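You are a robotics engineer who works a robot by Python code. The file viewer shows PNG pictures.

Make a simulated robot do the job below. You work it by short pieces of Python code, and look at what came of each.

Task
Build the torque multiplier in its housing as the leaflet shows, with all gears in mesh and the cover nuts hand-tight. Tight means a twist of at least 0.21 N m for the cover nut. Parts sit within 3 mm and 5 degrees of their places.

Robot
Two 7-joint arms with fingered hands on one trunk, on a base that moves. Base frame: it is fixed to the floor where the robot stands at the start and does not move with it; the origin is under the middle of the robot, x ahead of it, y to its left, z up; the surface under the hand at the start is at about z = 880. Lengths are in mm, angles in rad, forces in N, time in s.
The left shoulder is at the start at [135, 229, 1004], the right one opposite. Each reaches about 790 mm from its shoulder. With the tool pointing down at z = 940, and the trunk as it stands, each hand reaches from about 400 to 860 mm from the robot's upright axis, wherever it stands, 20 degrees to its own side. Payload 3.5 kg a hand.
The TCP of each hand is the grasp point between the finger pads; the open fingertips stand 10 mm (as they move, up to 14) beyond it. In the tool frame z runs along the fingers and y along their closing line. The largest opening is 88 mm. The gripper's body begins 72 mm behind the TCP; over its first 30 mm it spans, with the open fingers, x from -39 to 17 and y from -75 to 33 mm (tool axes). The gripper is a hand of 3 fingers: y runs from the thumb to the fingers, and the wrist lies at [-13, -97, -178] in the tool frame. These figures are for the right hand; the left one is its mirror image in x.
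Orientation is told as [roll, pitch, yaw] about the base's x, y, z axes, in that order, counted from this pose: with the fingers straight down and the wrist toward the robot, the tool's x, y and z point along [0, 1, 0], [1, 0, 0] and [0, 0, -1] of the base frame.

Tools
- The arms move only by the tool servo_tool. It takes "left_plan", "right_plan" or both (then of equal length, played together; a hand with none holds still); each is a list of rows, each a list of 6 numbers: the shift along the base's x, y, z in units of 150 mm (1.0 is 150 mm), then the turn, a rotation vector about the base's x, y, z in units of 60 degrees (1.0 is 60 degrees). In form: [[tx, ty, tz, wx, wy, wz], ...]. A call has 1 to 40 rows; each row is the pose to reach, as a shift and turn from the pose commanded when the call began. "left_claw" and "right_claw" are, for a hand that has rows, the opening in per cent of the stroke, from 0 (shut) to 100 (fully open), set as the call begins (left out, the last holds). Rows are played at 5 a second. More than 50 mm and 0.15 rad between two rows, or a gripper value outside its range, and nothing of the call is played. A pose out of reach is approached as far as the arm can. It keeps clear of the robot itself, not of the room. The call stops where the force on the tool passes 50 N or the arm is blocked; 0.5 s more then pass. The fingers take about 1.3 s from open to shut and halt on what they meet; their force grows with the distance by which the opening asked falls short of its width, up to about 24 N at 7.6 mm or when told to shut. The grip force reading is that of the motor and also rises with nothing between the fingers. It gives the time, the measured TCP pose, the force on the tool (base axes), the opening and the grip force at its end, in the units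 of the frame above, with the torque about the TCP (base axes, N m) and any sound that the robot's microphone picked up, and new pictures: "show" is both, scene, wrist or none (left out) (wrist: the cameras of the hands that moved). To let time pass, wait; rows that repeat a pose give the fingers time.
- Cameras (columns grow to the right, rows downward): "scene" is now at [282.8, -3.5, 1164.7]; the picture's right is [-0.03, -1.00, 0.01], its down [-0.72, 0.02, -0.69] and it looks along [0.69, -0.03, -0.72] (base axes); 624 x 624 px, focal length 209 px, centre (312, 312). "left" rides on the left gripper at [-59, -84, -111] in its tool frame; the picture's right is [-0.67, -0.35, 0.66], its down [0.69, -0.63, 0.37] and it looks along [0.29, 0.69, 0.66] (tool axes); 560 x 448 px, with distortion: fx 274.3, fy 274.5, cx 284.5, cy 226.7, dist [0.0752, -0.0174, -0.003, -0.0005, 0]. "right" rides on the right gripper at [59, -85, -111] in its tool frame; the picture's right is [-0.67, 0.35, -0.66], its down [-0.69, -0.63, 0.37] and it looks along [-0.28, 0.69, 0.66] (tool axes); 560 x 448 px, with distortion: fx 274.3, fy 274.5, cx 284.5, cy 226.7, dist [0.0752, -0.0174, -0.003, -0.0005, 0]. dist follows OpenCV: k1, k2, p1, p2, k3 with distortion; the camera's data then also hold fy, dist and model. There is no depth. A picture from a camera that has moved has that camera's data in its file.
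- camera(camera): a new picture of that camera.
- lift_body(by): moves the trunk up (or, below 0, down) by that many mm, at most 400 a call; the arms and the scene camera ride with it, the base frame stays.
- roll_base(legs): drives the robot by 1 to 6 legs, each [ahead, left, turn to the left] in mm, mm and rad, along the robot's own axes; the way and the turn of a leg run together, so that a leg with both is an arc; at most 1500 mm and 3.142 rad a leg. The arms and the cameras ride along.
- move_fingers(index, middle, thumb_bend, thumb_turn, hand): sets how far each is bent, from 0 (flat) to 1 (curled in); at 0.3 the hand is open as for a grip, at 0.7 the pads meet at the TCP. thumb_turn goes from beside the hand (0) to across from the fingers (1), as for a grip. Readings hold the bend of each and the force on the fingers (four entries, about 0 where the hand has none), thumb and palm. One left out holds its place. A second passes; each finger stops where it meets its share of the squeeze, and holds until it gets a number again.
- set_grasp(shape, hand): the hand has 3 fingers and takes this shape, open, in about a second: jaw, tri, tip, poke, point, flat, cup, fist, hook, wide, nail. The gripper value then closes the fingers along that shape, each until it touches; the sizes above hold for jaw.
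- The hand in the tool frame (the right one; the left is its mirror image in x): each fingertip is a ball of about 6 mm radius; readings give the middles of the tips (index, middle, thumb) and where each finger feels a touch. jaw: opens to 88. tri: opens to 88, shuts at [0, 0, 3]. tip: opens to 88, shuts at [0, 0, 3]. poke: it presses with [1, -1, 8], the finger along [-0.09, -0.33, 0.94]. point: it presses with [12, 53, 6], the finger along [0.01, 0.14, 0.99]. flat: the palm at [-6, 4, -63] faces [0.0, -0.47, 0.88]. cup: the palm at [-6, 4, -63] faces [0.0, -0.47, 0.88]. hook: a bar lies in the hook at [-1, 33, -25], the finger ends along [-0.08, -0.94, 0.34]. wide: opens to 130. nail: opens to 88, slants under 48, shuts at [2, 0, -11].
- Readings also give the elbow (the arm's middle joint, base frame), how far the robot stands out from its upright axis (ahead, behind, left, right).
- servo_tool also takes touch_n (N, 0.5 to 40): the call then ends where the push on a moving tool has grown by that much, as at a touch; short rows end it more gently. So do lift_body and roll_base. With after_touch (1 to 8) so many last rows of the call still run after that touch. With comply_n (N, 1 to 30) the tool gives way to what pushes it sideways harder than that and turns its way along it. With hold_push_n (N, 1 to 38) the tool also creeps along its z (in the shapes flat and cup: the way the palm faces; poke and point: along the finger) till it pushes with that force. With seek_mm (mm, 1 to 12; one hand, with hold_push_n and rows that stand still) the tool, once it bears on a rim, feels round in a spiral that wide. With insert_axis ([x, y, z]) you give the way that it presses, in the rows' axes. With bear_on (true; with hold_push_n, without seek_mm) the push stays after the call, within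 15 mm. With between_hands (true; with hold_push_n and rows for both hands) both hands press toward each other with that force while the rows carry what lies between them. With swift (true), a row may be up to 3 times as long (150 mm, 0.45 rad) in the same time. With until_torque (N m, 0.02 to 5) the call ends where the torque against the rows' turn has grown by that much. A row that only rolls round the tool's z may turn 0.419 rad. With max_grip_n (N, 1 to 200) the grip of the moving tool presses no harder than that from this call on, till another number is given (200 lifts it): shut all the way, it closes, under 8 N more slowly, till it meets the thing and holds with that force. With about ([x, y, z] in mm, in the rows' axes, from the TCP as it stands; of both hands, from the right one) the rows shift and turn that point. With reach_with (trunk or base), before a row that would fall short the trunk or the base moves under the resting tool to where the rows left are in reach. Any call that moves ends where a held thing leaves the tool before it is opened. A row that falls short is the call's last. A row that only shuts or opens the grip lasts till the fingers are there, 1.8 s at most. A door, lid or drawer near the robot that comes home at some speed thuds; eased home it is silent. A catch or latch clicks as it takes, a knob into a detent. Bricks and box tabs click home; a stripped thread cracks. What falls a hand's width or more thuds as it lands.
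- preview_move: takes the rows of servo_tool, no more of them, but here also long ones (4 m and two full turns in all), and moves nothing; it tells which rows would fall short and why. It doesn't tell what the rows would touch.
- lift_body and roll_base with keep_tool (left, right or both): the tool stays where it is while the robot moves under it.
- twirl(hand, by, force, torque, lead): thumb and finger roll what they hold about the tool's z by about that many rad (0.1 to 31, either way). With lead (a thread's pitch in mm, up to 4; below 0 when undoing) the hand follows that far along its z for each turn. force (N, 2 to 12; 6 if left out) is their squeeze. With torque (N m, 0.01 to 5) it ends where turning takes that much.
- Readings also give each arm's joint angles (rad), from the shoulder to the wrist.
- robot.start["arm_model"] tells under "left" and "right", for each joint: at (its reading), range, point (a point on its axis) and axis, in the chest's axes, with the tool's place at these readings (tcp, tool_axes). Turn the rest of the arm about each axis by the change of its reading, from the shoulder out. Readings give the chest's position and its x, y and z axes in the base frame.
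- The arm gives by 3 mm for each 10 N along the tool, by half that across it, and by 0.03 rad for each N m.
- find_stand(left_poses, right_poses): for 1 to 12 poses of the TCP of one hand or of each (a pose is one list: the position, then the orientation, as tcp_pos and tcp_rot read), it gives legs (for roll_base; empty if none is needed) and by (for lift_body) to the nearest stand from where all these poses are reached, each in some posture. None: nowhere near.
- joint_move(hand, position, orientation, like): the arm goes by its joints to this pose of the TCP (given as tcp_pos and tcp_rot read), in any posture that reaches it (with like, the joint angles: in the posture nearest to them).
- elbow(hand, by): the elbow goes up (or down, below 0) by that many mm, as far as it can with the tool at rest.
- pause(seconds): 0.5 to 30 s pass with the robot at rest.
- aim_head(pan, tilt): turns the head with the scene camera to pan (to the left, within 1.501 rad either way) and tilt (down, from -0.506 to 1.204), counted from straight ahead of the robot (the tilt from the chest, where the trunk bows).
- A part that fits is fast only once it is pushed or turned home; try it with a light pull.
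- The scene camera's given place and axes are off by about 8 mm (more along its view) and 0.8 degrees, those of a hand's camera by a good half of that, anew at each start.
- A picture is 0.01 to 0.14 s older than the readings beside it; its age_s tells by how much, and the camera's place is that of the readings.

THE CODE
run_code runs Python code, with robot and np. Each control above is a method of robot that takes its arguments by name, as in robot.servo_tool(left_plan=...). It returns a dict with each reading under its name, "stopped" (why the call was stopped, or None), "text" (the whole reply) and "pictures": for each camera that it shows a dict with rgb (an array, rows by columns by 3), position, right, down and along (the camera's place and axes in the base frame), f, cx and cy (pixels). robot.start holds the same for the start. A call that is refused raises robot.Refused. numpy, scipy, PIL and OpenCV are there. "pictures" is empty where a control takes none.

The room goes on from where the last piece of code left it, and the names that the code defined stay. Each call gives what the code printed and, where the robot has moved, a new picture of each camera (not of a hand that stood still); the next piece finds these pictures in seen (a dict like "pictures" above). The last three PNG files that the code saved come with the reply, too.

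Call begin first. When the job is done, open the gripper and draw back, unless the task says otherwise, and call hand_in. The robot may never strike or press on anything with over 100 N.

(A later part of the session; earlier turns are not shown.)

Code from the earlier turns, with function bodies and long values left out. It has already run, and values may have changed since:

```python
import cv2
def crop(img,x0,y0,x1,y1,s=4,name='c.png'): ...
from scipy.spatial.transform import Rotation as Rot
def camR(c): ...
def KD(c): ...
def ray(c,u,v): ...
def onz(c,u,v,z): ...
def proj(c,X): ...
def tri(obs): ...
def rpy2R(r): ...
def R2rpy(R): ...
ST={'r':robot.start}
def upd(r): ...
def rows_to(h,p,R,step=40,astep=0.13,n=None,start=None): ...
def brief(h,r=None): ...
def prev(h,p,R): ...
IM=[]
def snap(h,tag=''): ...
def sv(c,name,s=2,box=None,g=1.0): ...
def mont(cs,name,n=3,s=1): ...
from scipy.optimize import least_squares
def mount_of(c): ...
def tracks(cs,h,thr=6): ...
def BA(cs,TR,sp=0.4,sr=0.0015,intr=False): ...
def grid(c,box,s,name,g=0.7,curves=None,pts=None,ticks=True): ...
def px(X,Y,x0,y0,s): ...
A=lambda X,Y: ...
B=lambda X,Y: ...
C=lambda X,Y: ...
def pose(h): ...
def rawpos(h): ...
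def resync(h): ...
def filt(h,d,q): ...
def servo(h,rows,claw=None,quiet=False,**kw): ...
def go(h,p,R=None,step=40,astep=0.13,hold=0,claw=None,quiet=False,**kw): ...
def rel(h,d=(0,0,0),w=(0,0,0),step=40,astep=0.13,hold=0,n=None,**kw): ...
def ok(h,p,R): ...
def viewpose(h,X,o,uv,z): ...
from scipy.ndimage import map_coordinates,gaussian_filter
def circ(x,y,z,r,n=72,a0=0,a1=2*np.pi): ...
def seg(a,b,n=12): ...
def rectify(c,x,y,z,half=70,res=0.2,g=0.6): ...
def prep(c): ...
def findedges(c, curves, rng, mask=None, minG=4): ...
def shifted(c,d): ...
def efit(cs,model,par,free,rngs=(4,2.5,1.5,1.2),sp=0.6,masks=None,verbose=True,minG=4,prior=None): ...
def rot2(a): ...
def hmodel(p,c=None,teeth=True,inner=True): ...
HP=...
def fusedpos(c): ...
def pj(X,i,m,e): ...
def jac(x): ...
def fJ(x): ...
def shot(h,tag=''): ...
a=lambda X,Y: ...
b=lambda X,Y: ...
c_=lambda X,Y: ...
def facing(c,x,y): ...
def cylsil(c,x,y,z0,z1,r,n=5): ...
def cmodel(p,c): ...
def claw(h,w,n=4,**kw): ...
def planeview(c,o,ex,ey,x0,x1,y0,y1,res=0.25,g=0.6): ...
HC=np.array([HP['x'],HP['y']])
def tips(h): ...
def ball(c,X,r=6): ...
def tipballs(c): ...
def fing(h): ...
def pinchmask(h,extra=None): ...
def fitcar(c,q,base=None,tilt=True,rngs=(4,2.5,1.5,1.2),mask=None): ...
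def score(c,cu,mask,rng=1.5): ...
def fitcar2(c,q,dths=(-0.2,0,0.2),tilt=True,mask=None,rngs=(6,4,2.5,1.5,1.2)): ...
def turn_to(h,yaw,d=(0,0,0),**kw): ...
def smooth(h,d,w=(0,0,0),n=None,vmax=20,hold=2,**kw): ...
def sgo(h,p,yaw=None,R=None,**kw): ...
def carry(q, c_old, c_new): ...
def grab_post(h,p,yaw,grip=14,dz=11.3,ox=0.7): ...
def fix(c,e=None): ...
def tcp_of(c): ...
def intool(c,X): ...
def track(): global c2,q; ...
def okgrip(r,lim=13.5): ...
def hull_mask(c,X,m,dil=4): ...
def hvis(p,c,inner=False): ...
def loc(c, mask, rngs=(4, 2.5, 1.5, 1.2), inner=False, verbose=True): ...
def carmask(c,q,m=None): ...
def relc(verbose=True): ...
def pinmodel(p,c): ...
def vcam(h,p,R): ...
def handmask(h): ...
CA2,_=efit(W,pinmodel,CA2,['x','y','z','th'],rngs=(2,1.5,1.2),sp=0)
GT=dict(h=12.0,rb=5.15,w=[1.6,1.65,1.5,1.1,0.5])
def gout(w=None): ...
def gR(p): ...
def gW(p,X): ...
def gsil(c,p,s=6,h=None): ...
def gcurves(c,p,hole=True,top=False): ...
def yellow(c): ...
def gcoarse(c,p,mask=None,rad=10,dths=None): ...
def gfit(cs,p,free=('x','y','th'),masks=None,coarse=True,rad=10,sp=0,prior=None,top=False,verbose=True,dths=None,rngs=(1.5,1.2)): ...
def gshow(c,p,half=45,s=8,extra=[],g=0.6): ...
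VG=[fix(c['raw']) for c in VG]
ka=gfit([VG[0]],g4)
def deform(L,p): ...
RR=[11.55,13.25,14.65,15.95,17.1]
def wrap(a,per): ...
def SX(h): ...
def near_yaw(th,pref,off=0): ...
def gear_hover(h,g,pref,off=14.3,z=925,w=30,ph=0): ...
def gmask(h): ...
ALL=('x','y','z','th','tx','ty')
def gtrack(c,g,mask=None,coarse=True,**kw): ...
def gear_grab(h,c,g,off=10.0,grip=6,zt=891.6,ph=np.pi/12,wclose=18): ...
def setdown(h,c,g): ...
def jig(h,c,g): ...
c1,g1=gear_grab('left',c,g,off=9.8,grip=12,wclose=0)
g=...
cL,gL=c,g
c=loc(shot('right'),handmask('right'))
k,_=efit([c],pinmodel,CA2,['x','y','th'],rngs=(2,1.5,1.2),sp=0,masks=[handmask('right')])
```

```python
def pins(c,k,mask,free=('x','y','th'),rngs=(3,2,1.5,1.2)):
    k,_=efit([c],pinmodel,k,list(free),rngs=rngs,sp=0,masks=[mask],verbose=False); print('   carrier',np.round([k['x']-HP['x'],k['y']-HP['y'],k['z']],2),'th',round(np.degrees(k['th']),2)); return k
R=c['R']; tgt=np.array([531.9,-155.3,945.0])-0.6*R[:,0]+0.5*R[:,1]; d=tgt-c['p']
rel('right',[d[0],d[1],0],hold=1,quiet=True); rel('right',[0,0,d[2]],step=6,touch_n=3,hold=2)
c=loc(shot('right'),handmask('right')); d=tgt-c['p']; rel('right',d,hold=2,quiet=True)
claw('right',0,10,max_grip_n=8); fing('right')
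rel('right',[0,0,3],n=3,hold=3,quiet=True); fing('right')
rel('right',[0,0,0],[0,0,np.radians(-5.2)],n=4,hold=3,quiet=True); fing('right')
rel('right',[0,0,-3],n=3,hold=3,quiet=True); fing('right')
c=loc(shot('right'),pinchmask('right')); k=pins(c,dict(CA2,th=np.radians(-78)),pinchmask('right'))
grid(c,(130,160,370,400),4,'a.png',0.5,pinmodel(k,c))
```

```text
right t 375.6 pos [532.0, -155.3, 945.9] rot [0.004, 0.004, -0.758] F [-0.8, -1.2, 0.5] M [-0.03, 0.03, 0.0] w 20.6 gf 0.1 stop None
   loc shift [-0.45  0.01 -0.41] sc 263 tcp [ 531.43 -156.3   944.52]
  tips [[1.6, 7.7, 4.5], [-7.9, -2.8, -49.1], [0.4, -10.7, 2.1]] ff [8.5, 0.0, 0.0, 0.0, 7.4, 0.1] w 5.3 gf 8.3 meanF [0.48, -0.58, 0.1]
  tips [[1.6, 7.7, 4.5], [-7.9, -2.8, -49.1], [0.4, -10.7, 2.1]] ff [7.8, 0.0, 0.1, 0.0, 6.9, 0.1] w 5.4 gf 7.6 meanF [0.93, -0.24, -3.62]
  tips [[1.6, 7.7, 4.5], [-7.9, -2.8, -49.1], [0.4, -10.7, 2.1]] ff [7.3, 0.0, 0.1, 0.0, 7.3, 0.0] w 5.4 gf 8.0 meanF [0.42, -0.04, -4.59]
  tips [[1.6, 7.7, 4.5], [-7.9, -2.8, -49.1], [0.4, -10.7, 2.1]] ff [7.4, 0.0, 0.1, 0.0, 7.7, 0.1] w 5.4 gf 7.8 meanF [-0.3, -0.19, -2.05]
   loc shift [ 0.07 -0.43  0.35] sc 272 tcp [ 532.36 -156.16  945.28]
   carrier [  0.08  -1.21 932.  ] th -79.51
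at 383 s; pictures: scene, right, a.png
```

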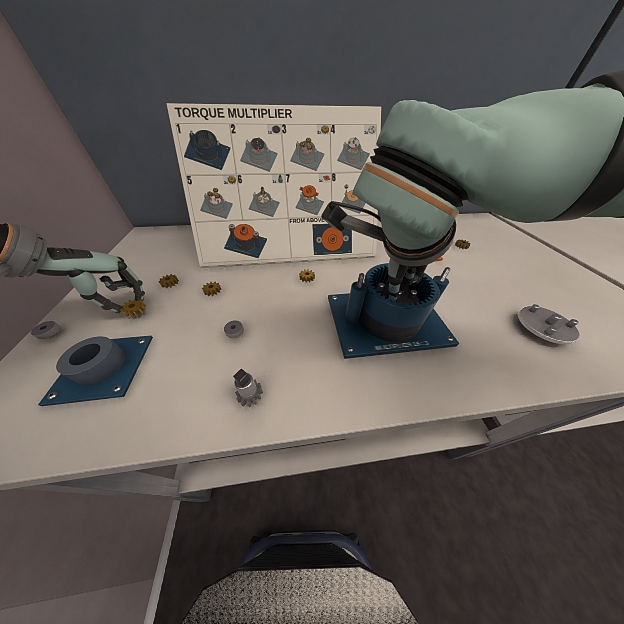

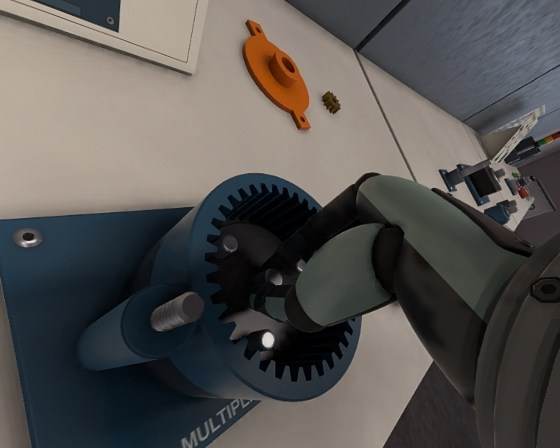

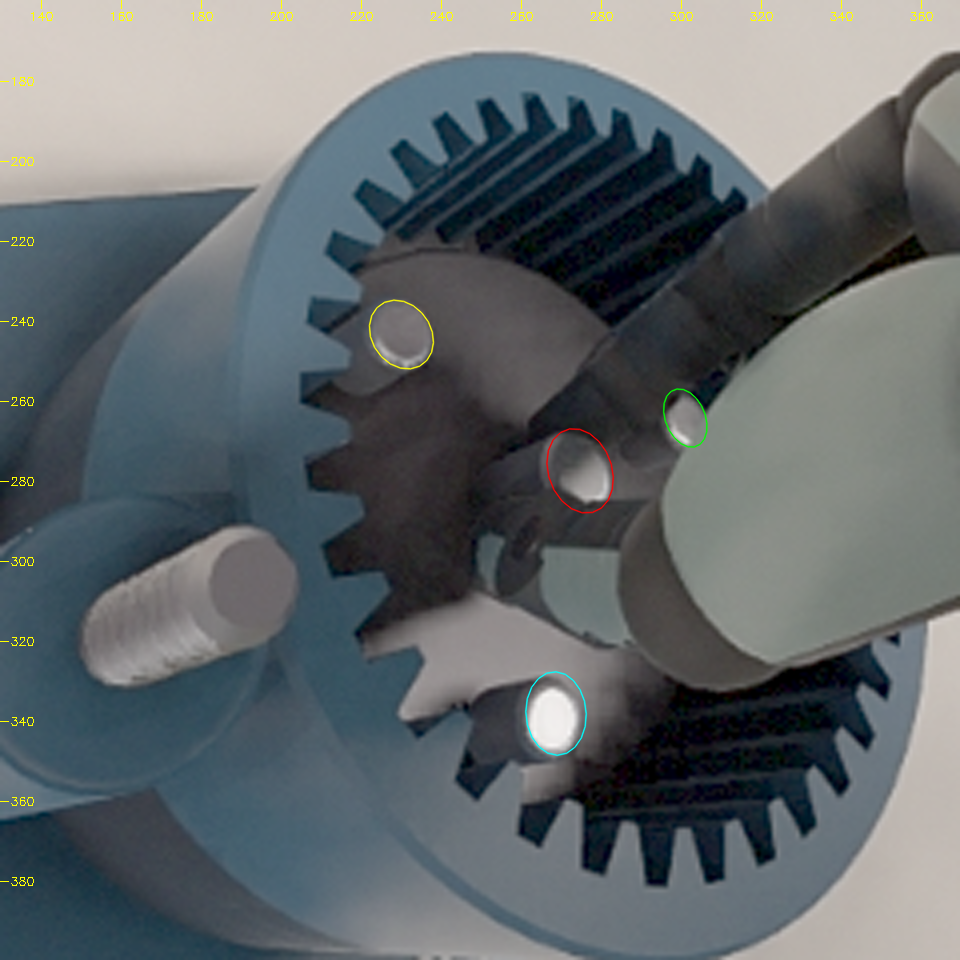

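```python
rel('right',[0,0,-0.8],hold=1,quiet=True); claw('right',21,7); rel('right',[0,0,75],step=12,quiet=True)
W2=[]
for o,z in(([0,0.15,-0.2],1020),([0,0.1,-1.2],1020)):
    p_,R=viewpose('right',[532,-155,945],o,(150,245),z)
    if ok('right',p_,R):
        go('right',p_,R,hold=2,quiet=True); W2.append(loc(shot('right'),handmask('right')))
def discmodel(p,c):
    a=facing(c,p['x'],p['y']); return pinmodel(p,c)+[circ(p['x'],p['y'],p['z'],39.75,60,a+0.9,a+2*np.pi-0.9)]
for c in W2: pins(c,k,handmask('right'))
k,_=efit(W2,discmodel,k,['x','y','z','th'],rngs=(2,1.5,1.2),sp=0); print(np.degrees(k['th']))
mont([grid(c,(60,150,240,330),5,None,0.5,discmodel(k,c)) for c in W2],'m.png',2)
```

```text
loc shift [-0.2   0.11 -0.08] sc 430 tcp [ 523.81 -211.28 1019.74]
   loc shift [-0.36  0.41  0.59] sc 436 tcp [ 478.98 -176.13 1020.85]
   carrier [ -0.23   0.1  932.  ] th -81.04
   carrier [ -0.09   0.   932.  ] th -80.76
{'x': 531.598, 'y': -155.3, 'z': 930.862, 'th': -1.404} med 0.42 n [140, 140]
-80.46277274700013
at 392 s; pictures: scene, right, m.png
```

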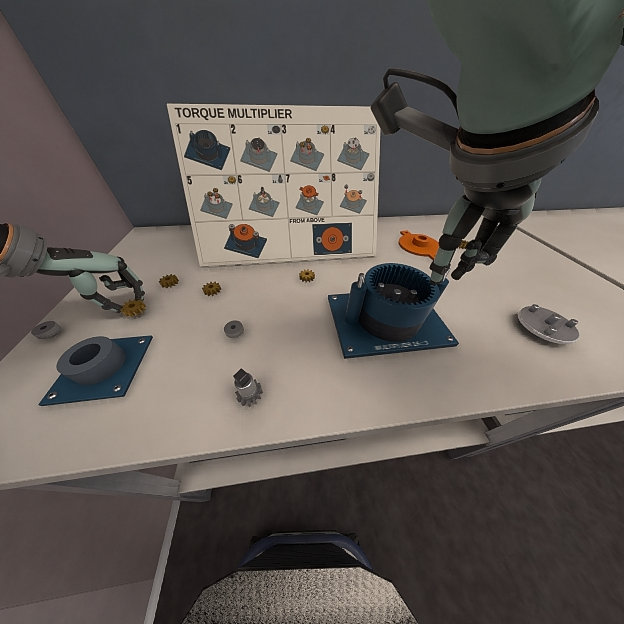

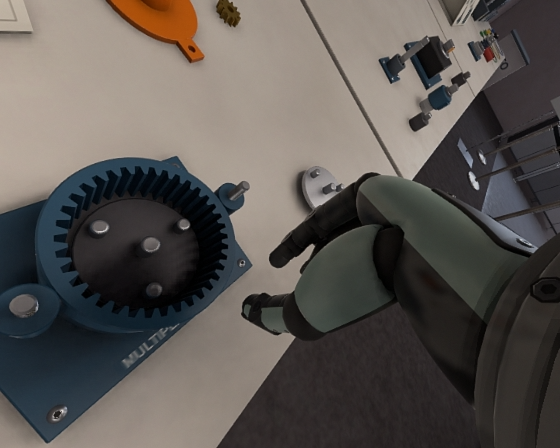

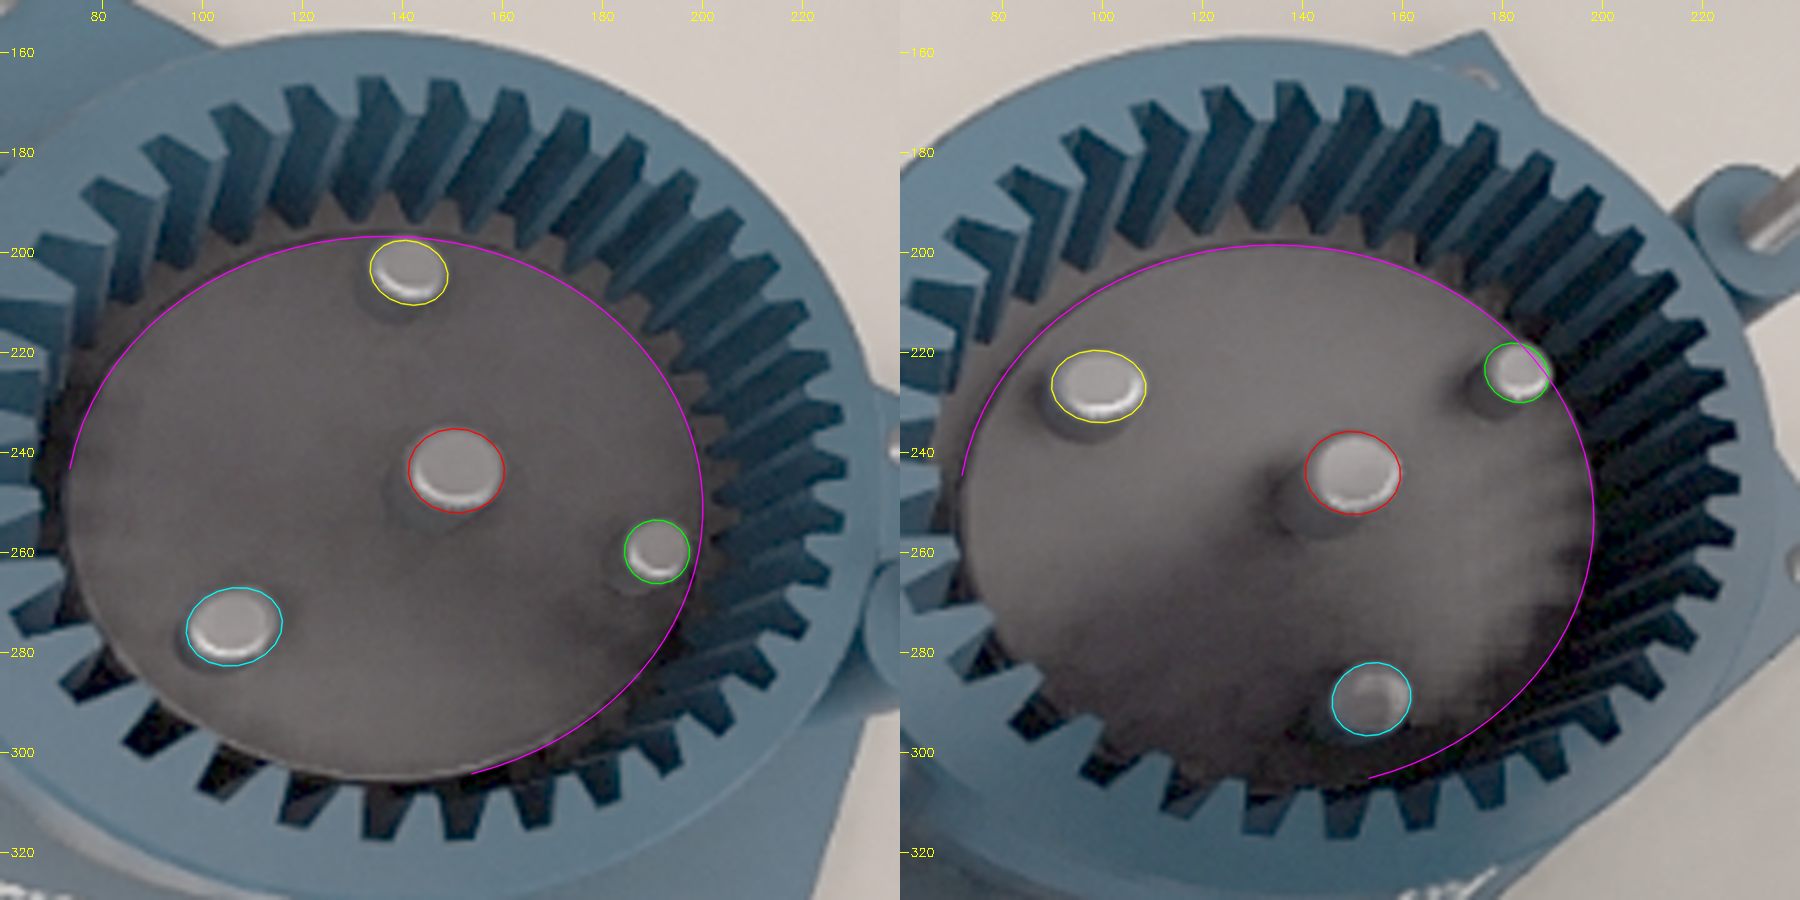

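```python
k,_=efit(W2,discmodel,k,['x','y','z','th','rc','rpin'],rngs=(1.5,1.2),sp=0); CAR=dict(k); print(np.degrees(k['th']))
go('right',[500,-330,1040],[0,0,-0.6],quiet=True); go('right',[560,-450,1050],[0,0,-0.3],quiet=True)
def gtarget(car,al_deg):
    al=car['th']+np.round((np.radians(al_deg)-car['th'])/(2*np.pi/3))*2*np.pi/3
    xy=np.array([car['x'],car['y']])+30*np.array([np.cos(al),np.sin(al)]); a2=np.arctan2(xy[1]-HP['y'],xy[0]-HP['x'])
    return xy,a2+3*wrap(HP['ph']-a2,np.pi/18)
def gcorr(g,xy,z,ph,prefyaw=None,c=None,lean=1.0):
    # rotation and shift of the TCP that bring the gear to the target
    Rg=gR(g); th=g['th']+wrap(ph-g['th'],np.pi/6)
    if prefyaw is not None:
        y0=R2rpy(c['R'])[2]; th+=np.round((prefyaw-(y0+th-g['th']))/(np.pi/6))*np.pi/6
    Rt=Rot.from_rotvec([g['tx']*(1-lean),g['ty']*(1-lean),0]).as_matrix()@rot2(th)
    dR=Rt@Rg.T; X=np.array([g['x'],g['y'],g['z']]); pn=np.r_[xy,z]+dR@(c['p']-X)
    return pn-c['p'],Rot.from_matrix(dR).as_rotvec()
c,g=gtrack(cL,gL); ctab,gtab=c,g
xy,ph=gtarget(CAR,-80); print(xy,np.degrees(ph))
smooth('left',[0,0,60],vmax=15,quiet=True); sgo('left',[520,20,1025],np.radians(-10),vmax=25,quiet=True); c,g=gtrack(c,g)
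d,w=gcorr(g,xy,1020,ph,np.radians(12),c); print(d,np.degrees(w))
smooth('left',d,w,vmax=20); smooth('left',[0,0,-32],vmax=10,hold=3); fing('left'); c,g=gtrack(c,g)
sv(gshow(c,g,70,6),'a.png',1)
```

```text
{'x': 531.606, 'y': -155.242, 'z': 931.367, 'th': -1.408, 'rc': 5.199, 'rpin': 4.217} med 0.342 n [145, 142]
-80.64398977616176
   gear sc 92 pos [549.35 294.46 902.53] th 10.2 tilt [ 7.1  -3.36] tool [-11.4   -0.16   2.01]
[ 536.48 -184.84] -88.50380777310613
   gear sc 103 pos [ 516.08   10.22 1022.81] th 33.0 tilt [ 9.39 -3.  ] tool [-11.04  -1.21   2.21]
[  14.9  -194.63   -4.75] [-9.95  0.61 28.42]
left t 405.4 pos [535.3, -173.7, 1020.0] rot [-0.166, 0.022, 0.321] F [0.3, 0.3, -0.2] M [0.02, 0.0, -0.04] w 18.1 gf 12.1 stop None
left t 407.1 pos [534.0, -175.4, 987.9] rot [-0.166, 0.022, 0.319] F [0.1, 0.0, 0.0] M [0.02, -0.03, 0.0] w 18.3 gf 11.9 stop None
  tips [[-0.9, 14.0, 3.9], [6.6, -2.8, -51.0], [-0.6, -15.8, 0.9]] ff [13.7, 0.0, 0.0, 0.0, 13.3, 0.0] w 18.3 gf 11.9 meanF [-0.35, -0.05, -0.77]
   gear sc 104 pos [ 537.2  -186.78  989.63] th 63.2 tilt [0.52 1.56] tool [-12.11  -1.68   0.79]
at 407 s; pictures: scene, right, left, a.png
```

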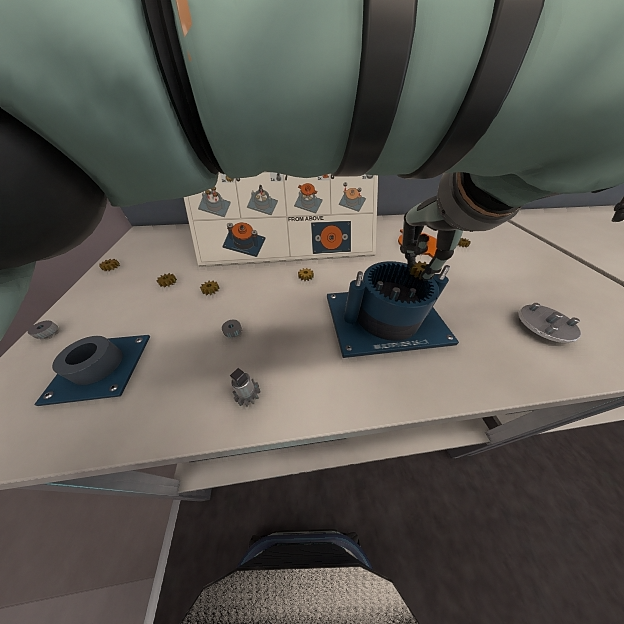

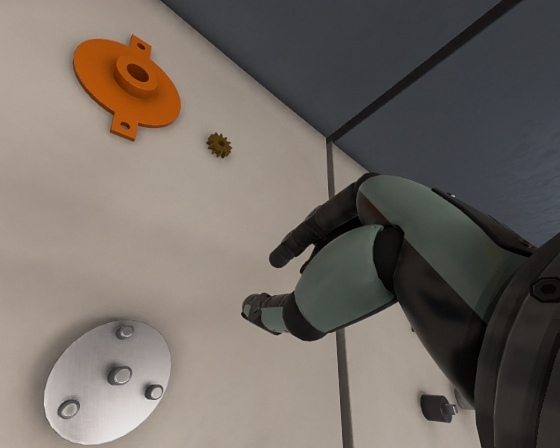

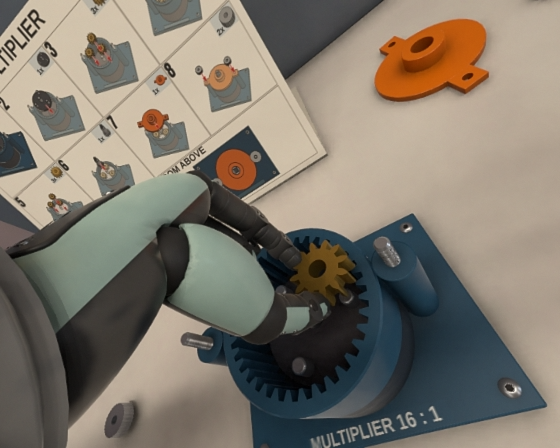

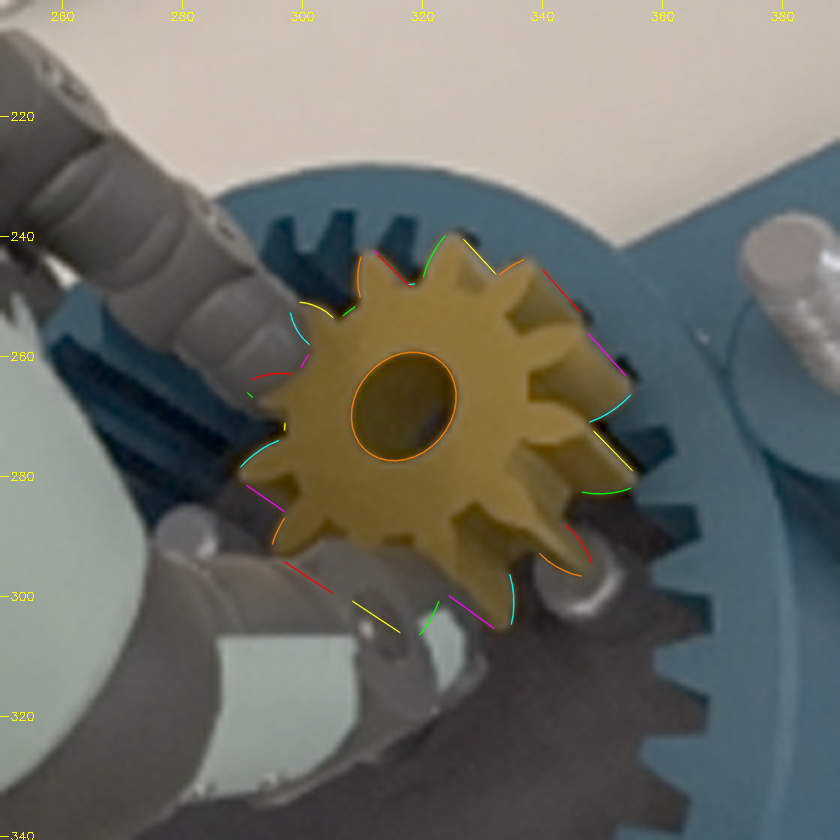

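```python
def gfit2(c,p,mask,free=ALL,rngs=(2,1.5,1.2,1.2),verbose=True,prior=None):
    p=dict(p); p.setdefault('dl',0.); p.setdefault('dh',0.); fr=list(free)+['dl','dh']
    for rng in rngs:
        L=gcurves(c,p); X=np.vstack(L); cu=[gW(p,a) for a in L]; E=findedges(c,cu,rng,mask); idx=E[:,0].astype(int)
        m,lo,s=gsil(c,p); u=proj(c,gW(p,X[idx])); ms=cv2.GaussianBlur(m,(0,0),s*0.5).astype(float)
        smp=lambda v:map_coordinates(ms,[(v[:,1]-lo[1])*s,(v[:,0]-lo[0])*s],order=1)
        sg=np.sign(smp(u-0.6*E[:,3:5])-smp(u+0.6*E[:,3:5])); hole=idx>=len(X)-len(L[-1])
        sg[hole]=np.sign(((u[hole]-proj(c,gW(p,np.zeros((1,3)))))*E[hole,3:5]).sum(1))
        # keep only edges that are yellow on the inside and not on the outside
        Y=yellow(c); sy=lambda v:map_coordinates(Y,[v[:,1],v[:,0]],order=1,mode='nearest'); nn=E[:,3:5]*sg[:,None]
        good=hole|(sy(E[:,1:3]-1.0*nn)-sy(E[:,1:3]+1.3*nn)>0.25)
        def f(x):
            k=dict(p,**dict(zip(fr,x))); r=((proj(c,gW(k,X[idx]))-E[:,1:3])*E[:,3:5]).sum(1)+sg*np.where(hole,k['dh'],k['dl'])
            o=[(r*E[:,5]*good)/0.3,[k['dl']/0.5,k['dh']/0.3]]
            if prior: o.append([(k[a]-m_)/s_ for a,(m_,s_) in prior.items()])
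            return np.concatenate(o)
        r=least_squares(f,[p[k] for k in fr],loss='cauchy',f_scale=1.2,max_nfev=25); p.update(zip(fr,map(float,r.x)))
    p['n']=int(good.sum()); p['res']=float(np.median(np.abs(r.fun[:len(idx)][good]))*0.3)
    if verbose: print('   gear n',p['n'],'res',round(p['res'],2),'pos',np.round([p['x'],p['y'],p['z']],2),'th',round(np.degrees(p['th']),1),'tilt',np.degrees([p['tx'],p['ty']]),'tool',intool(c,[p['x'],p['y'],p['z']]),'dl',round(p['dl'],2),round(p['dh'],2))
    return p
_=gfit2(VG[0],ka,None); _=gfit2(PRE[0],PRE[1],gmask('left')); _=gfit2(c1,g1,gmask('left')); _=gfit2(ctab,gtab,gmask('left')); g=gfit2(c,g,gmask('left'))
def gearmask(c,g,m=None):
    return hull_mask(c,gW(g,np.vstack([circ(0,0,0,17.5),circ(0,0,-12,17.5)])),handmask(c['hand']) if m is None else m,2)
def reloc(c,g,m=None):
    cl=loc(c,gearmask(c,g,m)); d=cl['p']-c['p']; return cl,dict(g,x=g['x']+d[0],y=g['y']+d[1],z=g['z']+d[2])
c,g=reloc(c,g); print(g['x']-xy[0],g['y']-xy[1],g['z'],np.degrees(wrap(g['th']-ph,np.pi/6)))
```

```text
gear n 194 res 0.09 pos [557.54 303.58 891.57] th 6.3 tilt [-0.16 -0.01] tool [-10.66  21.14  49.36] dl 0.02 0.02
   gear n 103 res 0.12 pos [550.   296.02 891.85] th 7.3 tilt [0.23 0.77] tool [-9.69 -0.5   0.18] dl -0.02 -0.01
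   gear n 108 res 0.11 pos [549.   295.55 891.69] th 8.3 tilt [-0.02 -0.07] tool [-10.66  -1.05   0.45] dl 0.01 0.05
   gear n 110 res 0.11 pos [550.03 294.42 901.73] th 10.0 tilt [ 6.89 -2.77] tool [-11.02   0.41   2.81] dl 0.14 0.18
   gear n 110 res 0.11 pos [ 538.88 -185.6   986.62] th 63.3 tilt [0.53 2.07] tool [-11.03   0.33   3.62] dl 0.5 0.17
   loc shift [-0.22  0.12  0.04] sc 260 tcp [ 534.77 -174.67  988.4 ]
2.170437055581033 -0.6355700494810037 986.6565231406616 1.7947572562104723
at 407 s; pictures: none, as the robot has not moved
```

```python
def gsee(c,g,coarse=False):
    h=c['hand']; c3=shot(h); k=carry(g,c,c3)
    if coarse: k=gcoarse(c3,k,gmask(h),6,np.radians([-6,-3,0,3,6]))
    k=gfit2(c3,k,gmask(h),verbose=False,rngs=(2.5,1.5,1.2,1.2)); cl=loc(c3,gearmask(c3,k),verbose=False); d=cl['p']-c3['p']
    return cl,dict(k,x=k['x']+d[0],y=k['y']+d[1],z=k['z']+d[2])
def gerr(c,g,xy,ph,depth=6):
    X=gW(g,np.array([[0,0,-depth]]))[0]; r=ST['r']; h=c['hand']
    print('  err xy',(X[:2]-xy).round(2),'ztop',round(g['z'],2),'ph',round(np.degrees(wrap(g['th']-ph,np.pi/6)),1),'tilt',np.degrees([g['tx'],g['ty']]).round(1),'| tool',intool(c,[g['x'],g['y'],g['z']]).round(2),'n',g['n'],round(g['res'],2),'dl',round(g['dl'],2),'F',r.get(h+'_mean force'),'ff',r[h+'_finger forces'][0],r[h+'_finger forces'][4])
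    return X[:2]-xy
def galign(c,g,xy,z,ph,n=4,tol=0.25):
    h=c['hand']
    for i in range(n):
        d,w=gcorr(g,xy,z,ph,None,c)
        if np.linalg.norm(w)<np.radians(0.8): w=w*0; d=np.r_[xy,z]-gW(g,np.array([[0,0,-6]]))[0]-[0,0,6]
        r=rel(h,d,w,step=5,astep=0.05,hold=3,quiet=True); c,g=gsee(c,g); e=gerr(c,g,xy,ph)
        if r['stopped'] or (np.linalg.norm(e)<tol and abs(wrap(g['th']-ph,np.pi/6))<np.radians(0.8) and np.hypot(g['tx'],g['ty'])<np.radians(1.2)): break
    return c,g
c,g=galign(c,g,xy,981,ph)
sv(gshow(c,g,60,7,[circ(xy[0],xy[1],943.5,4.3)]),'a.png',1)
```

```text
err xy [-0.74  0.66] ztop 980.54 ph -0.2 tilt [0.1 0.1] | tool [-11.11   0.15   3.38] n 109 0.11 dl 0.5 F [-0.25, 0.12, -0.78] ff 13.6 13.3
  err xy [ 0.31 -0.58] ztop 981.27 ph -0.1 tilt [0.1 0.5] | tool [-11.01   0.31   3.6 ] n 104 0.1 dl 0.56 F [-0.15, 0.14, -0.41] ff 13.7 13.4
  err xy [-0.77 -0.04] ztop 982.13 ph 0.1 tilt [0.3 0.5] | tool [-11.29  -0.14   2.94] n 100 0.11 dl 0.48 F [0.12, 0.25, -0.24] ff 13.6 13.3
  err xy [ 1.15 -0.39] ztop 980.75 ph 2.6 tilt [-0.3  0.5] | tool [-11.89   0.27   2.96] n 101 0.11 dl 0.41 F [-0.29, -0.01, -0.39] ff 13.2 13.1
at 411 s; pictures: scene, left, a.png
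```

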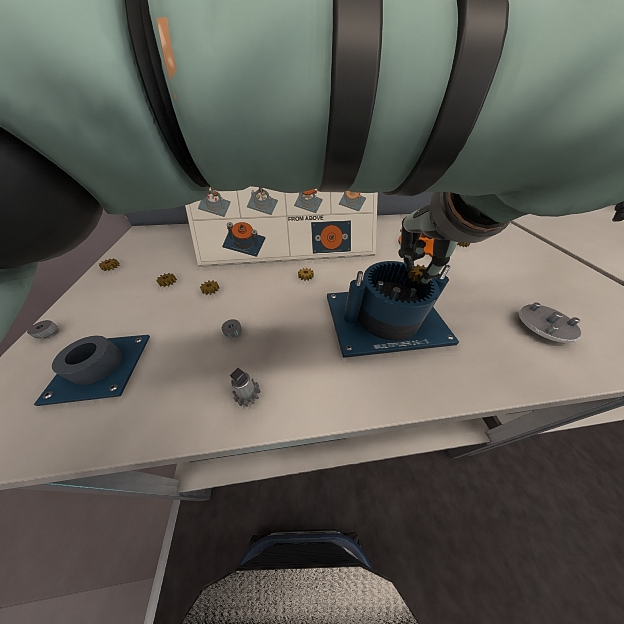

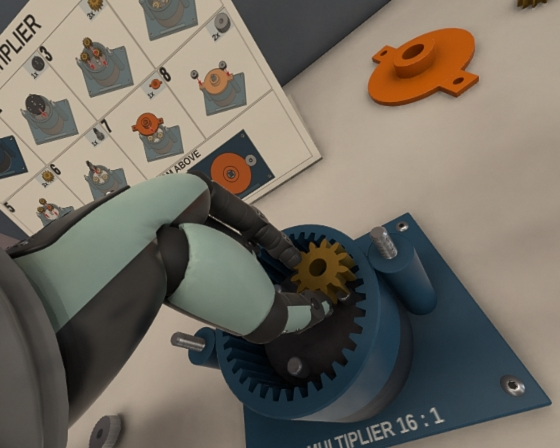

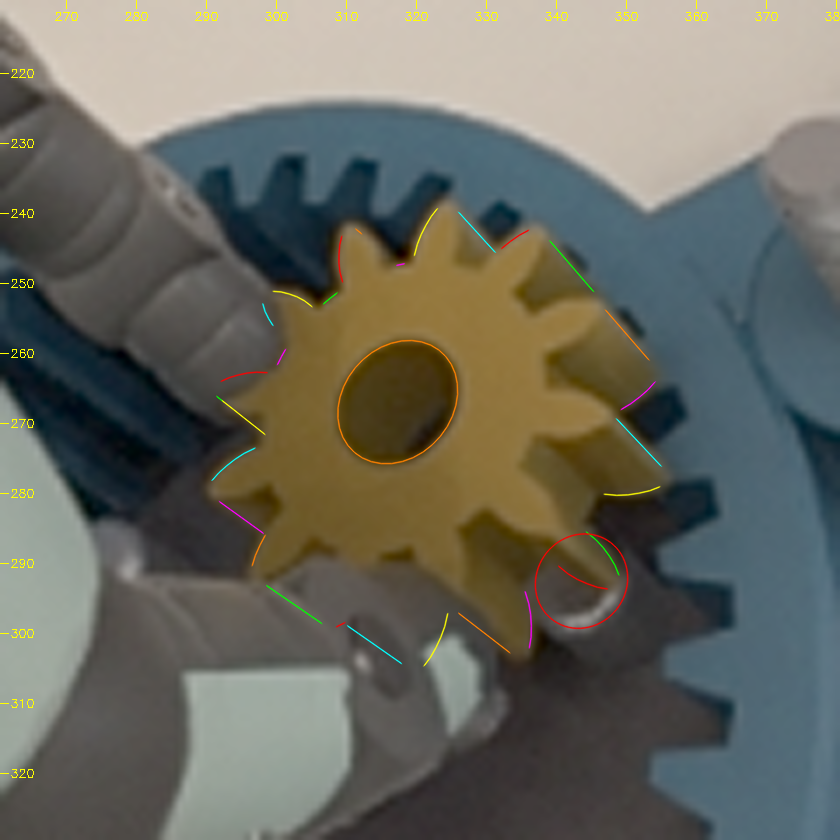

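```python
servo('left',[np.zeros(6)]*5,claw=0,max_grip_n=8,quiet=True); c,g=gsee(c,g); gerr(c,g,xy,ph); print(c['p'])
for d in([0,0,0],[-0.5,0,0],[-0.5,0,0],[0,0.5,0],[0,0.5,0],[0.5,0,0],[0,-0.5,0],[0,0,0]):
    p0=c['p']; j0=np.array(ST['r']['left_joint angles']); rel('left',d,n=1,hold=4,quiet=True); c,g=gsee(c,g); print(d,c['p']-p0,(np.array(ST['r']['left_joint angles'])-j0)*1000); gerr(c,g,xy,ph)
```

```text
err xy [0.56 0.69] ztop 980.52 ph 3.5 tilt [0.9 1.9] | tool [-10.83   0.06   3.06] n 103 0.11 dl 0.41 F [0.01, 0.17, -0.59] ff 9.8 9.5
[ 534.   -173.52  981.47]
[0, 0, 0] [-0.01 -0.    0.  ] [0. 0. 0. 0. 0. 0. 0.]
  err xy [0.58 1.08] ztop 979.94 ph 2.2 tilt [1.3 1.8] | tool [-10.39   0.18   3.57] n 98 0.11 dl 0.47 F [-0.1, 0.07, -0.42] ff 9.9 9.6
[-0.5, 0, 0] [-0.65 -0.2   0.05] [1. 0. 0. 2. 2. 0. 2.]
  err xy [-0.08  0.88] ztop 979.92 ph 1.8 tilt [0.9 1.9] | tool [-10.33   0.2    3.63] n 99 0.11 dl 0.44 F [-0.3, 0.13, -0.4] ff 10.1 9.8
[-0.5, 0, 0] [-0.76 -0.2   0.23] [0. 0. 0. 0. 2. 0. 2.]
  err xy [-1.55  1.34] ztop 980.16 ph -1.1 tilt [2.3 1.7] | tool [-9.66 -0.36  3.48] n 95 0.1 dl 0.44 F [0.34, -0.02, -0.57] ff 10.3 9.8
[0, 0.5, 0] [-0.37  0.67 -0.75] [ 0.  3. -2.  7. -2.  0.  3.]
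  err xy [-1.37  1.88] ztop 979.07 ph -0.0 tilt [2.1 1.5] | tool [-9.85  0.11  3.87] n 95 0.12 dl 0.49 F [-0.03, 0.4, -0.46] ff 10.3 9.6
[0, 0.5, 0] [0.42 0.87 0.1 ] [0. 2. 0. 2. 0. 0. 0.]
  err xy [-1.    2.71] ztop 979.19 ph 0.2 tilt [1.9 1.7] | tool [-9.85  0.09  3.86] n 101 0.11 dl 0.45 F [0.06, 0.42, -0.48] ff 10.3 9.6
[0.5, 0, 0] [ 0.26 -0.23  0.2 ] [ 0. -2.  0. -2.  0.  0. -2.]
  err xy [-0.92  2.39] ztop 979.75 ph 0.2 tilt [2.2 1.5] | tool [-9.99 -0.15  3.51] n 95 0.11 dl 0.41 F [0.26, 0.04, -0.31] ff 10.2 9.8
[0, -0.5, 0] [ 0.31 -0.21  0.09] [ 0.  0.  2. -3.  0.  0. -1.]
  err xy [-0.29  2.4 ] ztop 979.23 ph 0.2 tilt [2.2 1.8] | tool [-9.76  0.26  4.09] n 93 0.11 dl 0.53 F [-0.09, -0.15, -0.43] ff 10.2 9.8
[0, 0, 0] [-0.    0.01  0.02] [0. 0. 0. 0. 0. 0. 0.]
  err xy [-1.58  1.2 ] ztop 980.81 ph 1.1 tilt [2.1 0.6] | tool [-10.79  -1.43   2.69] n 102 0.11 dl 0.31 F [0.07, 0.24, -0.51] ff 10.2 9.8
at 421 s; pictures: scene
```

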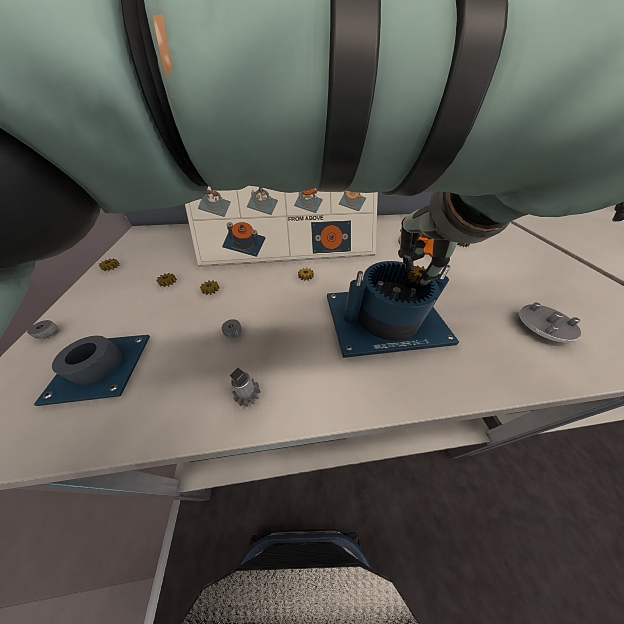

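```python
for i in range(3):
    upd(robot.pause(seconds=1)); fing('left'); c,g=gsee(c,g); gerr(c,g,xy,ph)
ur=(xy-HC)/np.linalg.norm(xy-HC)
c,g=galign(c,g,xy-3*ur,980,ph,n=1)
for z in(973,966,959.5):
    e=gW(g,np.array([[0,0,-6]]))[0][:2]-(xy-3*ur)
    r=rel('left',[-0.7*e[0],-0.7*e[1],z-g['z']],step=2,hold=3,touch_n=2,quiet=True); c,g=gsee(c,g); gerr(c,g,xy-3*ur,ph)
    if r['stopped'] or np.hypot(g['tx'],g['ty'])>0.08: break
sv(gshow(c,g,70,6,[circ(xy[0],xy[1],943.5,4.3)]),'a.png',1)
```

```text
tips [[-1.1, 13.5, 2.5], [6.6, -2.8, -51.0], [0.5, -18.3, 1.0]] ff [10.2, 0.0, 0.0, 0.0, 9.8, 0.1] w 19.7 gf 8.5 meanF [-0.16, -0.09, -0.69]
  err xy [-1.41  1.28] ztop 980.56 ph 0.9 tilt [2.  0.4] | tool [-10.7   -1.27   2.92] n 98 0.11 dl 0.35 F [-0.16, -0.09, -0.69] ff 10.2 9.8
  tips [[-1.1, 13.5, 2.5], [6.6, -2.8, -51.0], [0.5, -18.3, 1.0]] ff [10.1, 0.0, 0.0, 0.0, 9.7, 0.0] w 19.7 gf 8.1 meanF [-0.02, -0.01, -0.43]
  err xy [-1.32  1.32] ztop 980.43 ph 1.0 tilt [2.  0.6] | tool [-10.66  -1.17   3.05] n 98 0.11 dl 0.38 F [-0.02, -0.01, -0.43] ff 10.1 9.7
  tips [[-1.1, 13.5, 2.5], [6.6, -2.8, -51.0], [0.5, -18.3, 1.0]] ff [10.1, 0.1, 0.1, 0.0, 9.7, 0.1] w 19.7 gf 8.3 meanF [-0.24, -0.01, -0.57]
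  err xy [-1.77  1.08] ztop 981.15 ph 1.0 tilt [2.2 0.5] | tool [-10.93  -1.67   2.35] n 101 0.11 dl 0.28 F [-0.24, -0.01, -0.57] ff 10.1 9.7
  err xy [-0.67 -0.72] ztop 980.26 ph 0.0 tilt [0.2 0.3] | tool [-10.92  -1.65   2.4 ] n 99 0.12 dl 0.32 F [0.18, -0.02, -0.24] ff 10.1 9.8
  err xy [1.24 0.52] ztop 970.55 ph -0.3 tilt [-0.3 -0.2] | tool [-10.22  -0.44   4.1 ] n 98 0.12 dl 0.52 F [0.2, 0.04, -0.88] ff 10.3 9.7
  err xy [0.86 0.79] ztop 966.29 ph -0.5 tilt [-0.  -0.4] | tool [-10.16  -0.34   4.23] n 90 0.11 dl 0.52 F [-0.08, -0.31, -0.29] ff 10.2 9.8
  err xy [1.04 0.26] ztop 957.82 ph -0.9 tilt [-0.4 -0.9] | tool [-9.8   0.24  5.09] n 78 0.09 dl 0.58 F [0.12, 0.12, -0.59] ff 10.2 9.8
at 430 s; pictures: scene, left, a.png
```

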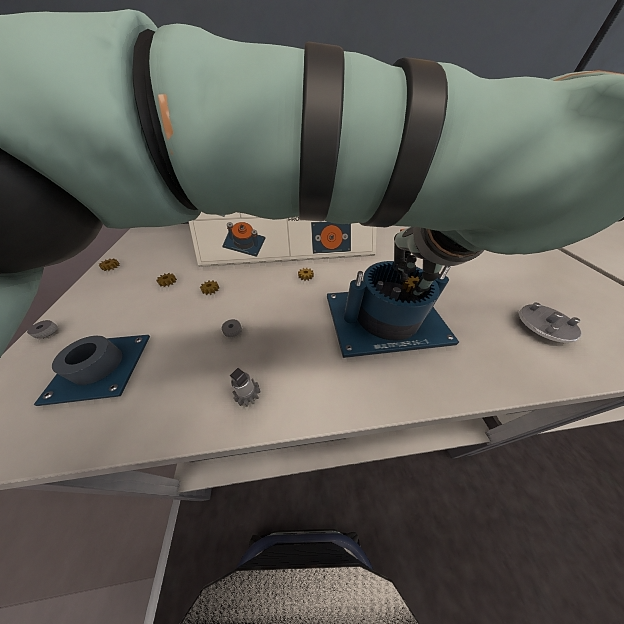

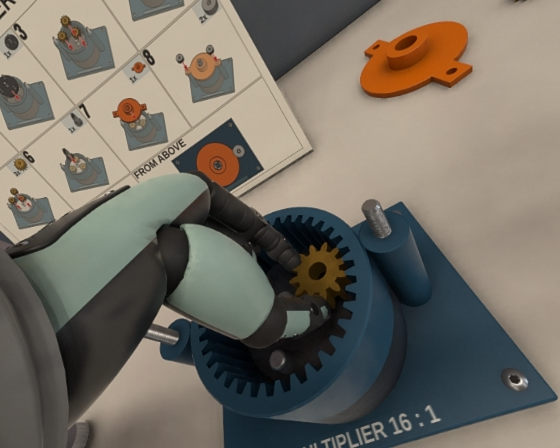

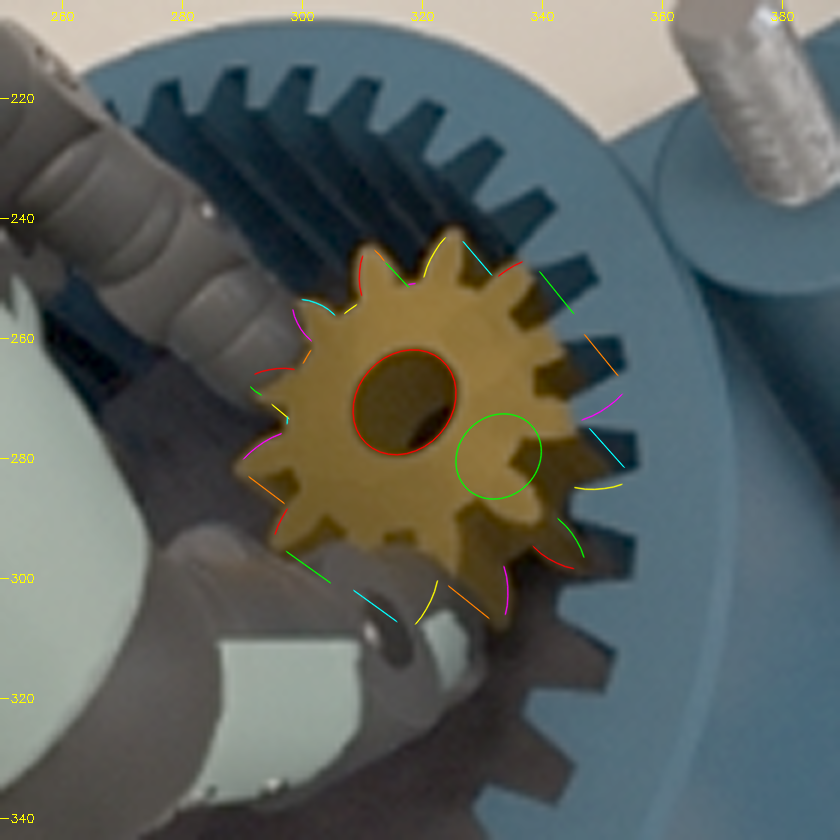

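```python
def ringvis(c,X,rlim=42.2):
    o=np.array(c['position']); t=(HP['zt']-X[:,2])/(o[2]-X[:,2]); Y=X+(o-X)*t[:,None]
    return (t<=0)|(np.hypot(Y[:,0]-HP['x'],Y[:,1]-HP['y'])<rlim)|(np.hypot(X[:,0]-HP['x'],X[:,1]-HP['y'])>56)
def setgam(c,gam):
    d={k:v for k,v in c.items() if k!='_f'}; im=(c['rgb']/255.)**gam; im=im/np.percentile(im[220:320,230:340,0],95)*200
    d['_f']=[gaussian_filter(im[...,k],0.5) for k in range(3)]; return d
def gall(c,p):
    m,lo,s=gsil(c,p); dt=cv2.distanceTransform(m,cv2.DIST_L2,3)/s; out=[];kind=[]
    def add(L,top):
        X=gW(p,L); u=(proj(c,X)-lo)*s; sil=dt[np.round(u[:,1]).astype(int),np.round(u[:,0]).astype(int)]<0.35
        v=(sil|top)&ringvis(c,X)
        for run in np.split(np.arange(len(v)),np.where(np.diff(v))[0]+1):
            if v[run[0]] and len(run)>1: out.append(L[run]); kind.append(np.where(sil[run],0,1))
    h=GT['h']
    for k,t in enumerate(gout()):
        for fl in(t[:5],t[:4:-1]):
            L=np.array([np.interp(np.linspace(0.6,3.6,6),np.arange(5),fl[:,a]) for a in range(3)]).T
            add(L,True); add(L-[0,0,h],False)
        for e in(t[4],t[5]): add(seg(e-[0,0,1.5],e-[0,0,h-1.5],5),False)
        add(circ(0,0,0,RR[0],2,k*np.pi/6+0.21,k*np.pi/6+0.31),True)
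    out.append(circ(0,0,0,GT['rb'],36)); kind.append(np.full(37,2))
    return out,np.concatenate(kind)
def gfit3(c,p,mask,free=ALL,rngs=(2,1.5,1.2),gam=1.0,bias=True,useint=True,prior=None,dprior=None):
    p=dict(p); c=setgam(c,gam)
    for b in('b0','b1','b2'): p[b]=0.
    fr=list(free)+['b0','b1','b2']
    for rng in rngs:
        L,kind=gall(c,p); X=np.vstack(L); E=findedges(c,[gW(p,a) for a in L],rng,mask); idx=E[:,0].astype(int); kd=kind[idx]
        u=proj(c,gW(p,X[idx]))
        # outward direction in the gear plane
        r_=np.hypot(X[idx,0],X[idx,1]); a=np.arctan2(X[idx,1],X[idx,0]); da=wrap(a,np.pi/6); root=(r_<RR[0]+0.05)
        er=np.c_[np.cos(a),np.sin(a),0*a]; et=np.c_[-np.sin(a),np.cos(a),0*a]*np.sign(da)[:,None]
        N=np.where(root[:,None],er,et+0.35*er*(r_[:,None]>14)); N[r_>17]=(er+0.8*et)[r_>17]
        m,lo,s=gsil(c,p); ms=cv2.GaussianBlur(m,(0,0),s*0.5).astype(float); smp=lambda v:map_coordinates(ms,[(v[:,1]-lo[1])*s,(v[:,0]-lo[0])*s],order=1)
        sg=np.where(kd==0,np.sign(smp(u-0.6*E[:,3:5])-smp(u+0.6*E[:,3:5])),np.sign(((proj(c,gW(p,X[idx]+0.3*N))-u)*E[:,3:5]).sum(1)))
        Y=yellow(c); sy=lambda I,v:map_coordinates(I,[v[:,1],v[:,0]],order=1,mode='nearest'); nn=E[:,3:5]*sg[:,None]
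        good=(kd==2)|((kd==0)&(sy(Y,E[:,1:3]-1.0*nn)-sy(Y,E[:,1:3]+1.3*nn)>0.25))|((kd==1)&useint&(sy(c['_f'][0],E[:,1:3]-1.0*nn)-sy(c['_f'][0],E[:,1:3]+1.0*nn)>12))
        def f(x):
            k=dict(p,**dict(zip(fr,x))); b=np.array([k['b0'],k['b1'],k['b2']]); r=((proj(c,gW(k,X[idx]))-E[:,1:3])*E[:,3:5]).sum(1)+sg*b[kd]
            o=[(r*E[:,5]*good)/0.3,b/(0.5 if bias else 0.001)]
            if prior: o.append([(k[a]-m_)/s_ for a,(m_,s_) in prior.items()])
            return np.concatenate(o)
        r=least_squares(f,[p[k] for k in fr],loss='cauchy',f_scale=1.2,max_nfev=25); p.update(zip(fr,map(float,r.x)))
    p['n']=int(good.sum()); p['res']=float(np.median(np.abs(r.fun[:len(idx)][good]))*0.3); p['dl']=p['b0']
    return p
frames=[fix(k) for k in IM if k['hand']=='left'][-8:]
for gam in(0.6,1.0,2.2):
  for ui in(False,True):
    out=[]
    for f_ in frames:
        k=gfit3(f_,carry(g,c,f_),gmask('left'),gam=gam,useint=ui); out.append(np.r_[intool(f_,[k['x'],k['y'],k['z']]),k['b0'],k['b1'],k['b2'],k['res'],k['n']])
    out=np.array(out); print(gam,ui,out.mean(0),out[:,2])
    k=gfit3(c1,g1,gmask('left'),gam=gam,useint=ui); print('    table',round(k['z'],2),np.round([k['b0'],k['b1'],k['b2']],2))
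```

```text
0.6 False [-10.62  -1.12   3.14   0.41   0.     0.06   0.11  92.38] [2.42 2.69 2.47 2.3  2.72 3.5  4.79 4.21]
    table 891.13 [0.11 0.   0.04]
0.6 True [-11.14  -2.01   1.85   0.27   0.4   -0.02   0.13 165.88] [1.88 1.93 2.03 1.86 1.67 2.22 1.67 1.54]
    table 891.78 [0.01 0.4  0.02]
1.0 False [-10.5   -0.91   3.46   0.39  -0.     0.17   0.1   92.  ] [3.28 3.22 3.41 2.89 2.86 3.24 4.18 4.58]
    table 890.99 [0.2  0.   0.08]
1.0 True [-11.15  -2.03   1.84   0.19   0.35   0.07   0.11 164.25] [2.   1.91 1.9  1.95 1.77 2.11 1.54 1.51]
    table 891.7 [0.09 0.4  0.09]
2.2 False [-10.28  -0.51   4.09   0.25   0.     0.44   0.08  79.12] [4.1  4.11 4.45 4.34 3.14 4.44 3.48 4.61]
    table 890.8 [0.32 0.   0.16]
2.2 True [-11.27  -2.26   1.58  -0.06   0.15   0.25   0.09 152.  ] [1.8  1.85 1.75 1.77 1.77 1.5  1.1  1.11]
    table 891.65 [0.19 0.34 0.16]
at 430 s; pictures: none, as the robot has not moved
```

```python
def gsee(c,g,coarse=False,inh=True):
    h=c['hand']; c3=shot(h); k=carry(g,c,c3)
    if coarse: k=gcoarse(c3,k,gmask(h),6,np.radians([-6,-3,0,3,6]))
    if inh:
        cl=loc(c3,gearmask(c3,k,occl(c3)),verbose=False); k=carry(k,c3,cl); c3=cl
    return c3,gfit3(c3,k,gmask(h),rngs=(2.5,1.5,1.2,1.2))
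def occl(c): return handmask(c['hand'])
g=gfit3(c,g,gmask('left')); gerr(c,g,xy,ph)
c,g=galign(c,g,xy-1.2*ur,958.3,ph,n=1)
c,g=galign(c,g,xy,958.0,ph,n=3,tol=0.45)
sv(gshow(c,g,70,6,[circ(xy[0],xy[1],943.5,4.3)]),'a.png',1)
```

```text
err xy [-1.8  2. ] ztop 961.62 ph -0.2 tilt [ 0.4 -0.1] | tool [-11.29  -2.28   1.51] n 119 0.09 dl 0.2 F [0.12, 0.12, -0.59] ff 10.2 9.8
  err xy [-0.58 -0.38] ztop 959.1 ph -0.3 tilt [ 0.7 -0. ] | tool [-11.37  -2.44   1.28] n 98 0.08 dl 0.21 F [-0.02, 0.27, -0.96] ff 10.2 9.9
  err xy [0.07 0.57] ztop 957.51 ph -0.5 tilt [ 0.7 -0.3] | tool [-11.25  -2.33   1.55] n 90 0.08 dl 0.23 F [-0.28, 0.15, -0.8] ff 10.1 9.9
  err xy [-0.32  0.02] ztop 958.07 ph -0.2 tilt [0.8 1.2] | tool [-11.34  -2.73   1.39] n 87 0.07 dl 0.27 F [-0.51, 0.02, -0.96] ff 9.9 10.0
  err xy [-0.41 -0.25] ztop 958.55 ph -0.0 tilt [-0.1 -0.4] | tool [-11.41  -2.73   1.23] n 83 0.08 dl 0.27 F [-0.31, -0.12, -0.27] ff 10.0 9.8
at 433 s; pictures: scene, left, a.png
```

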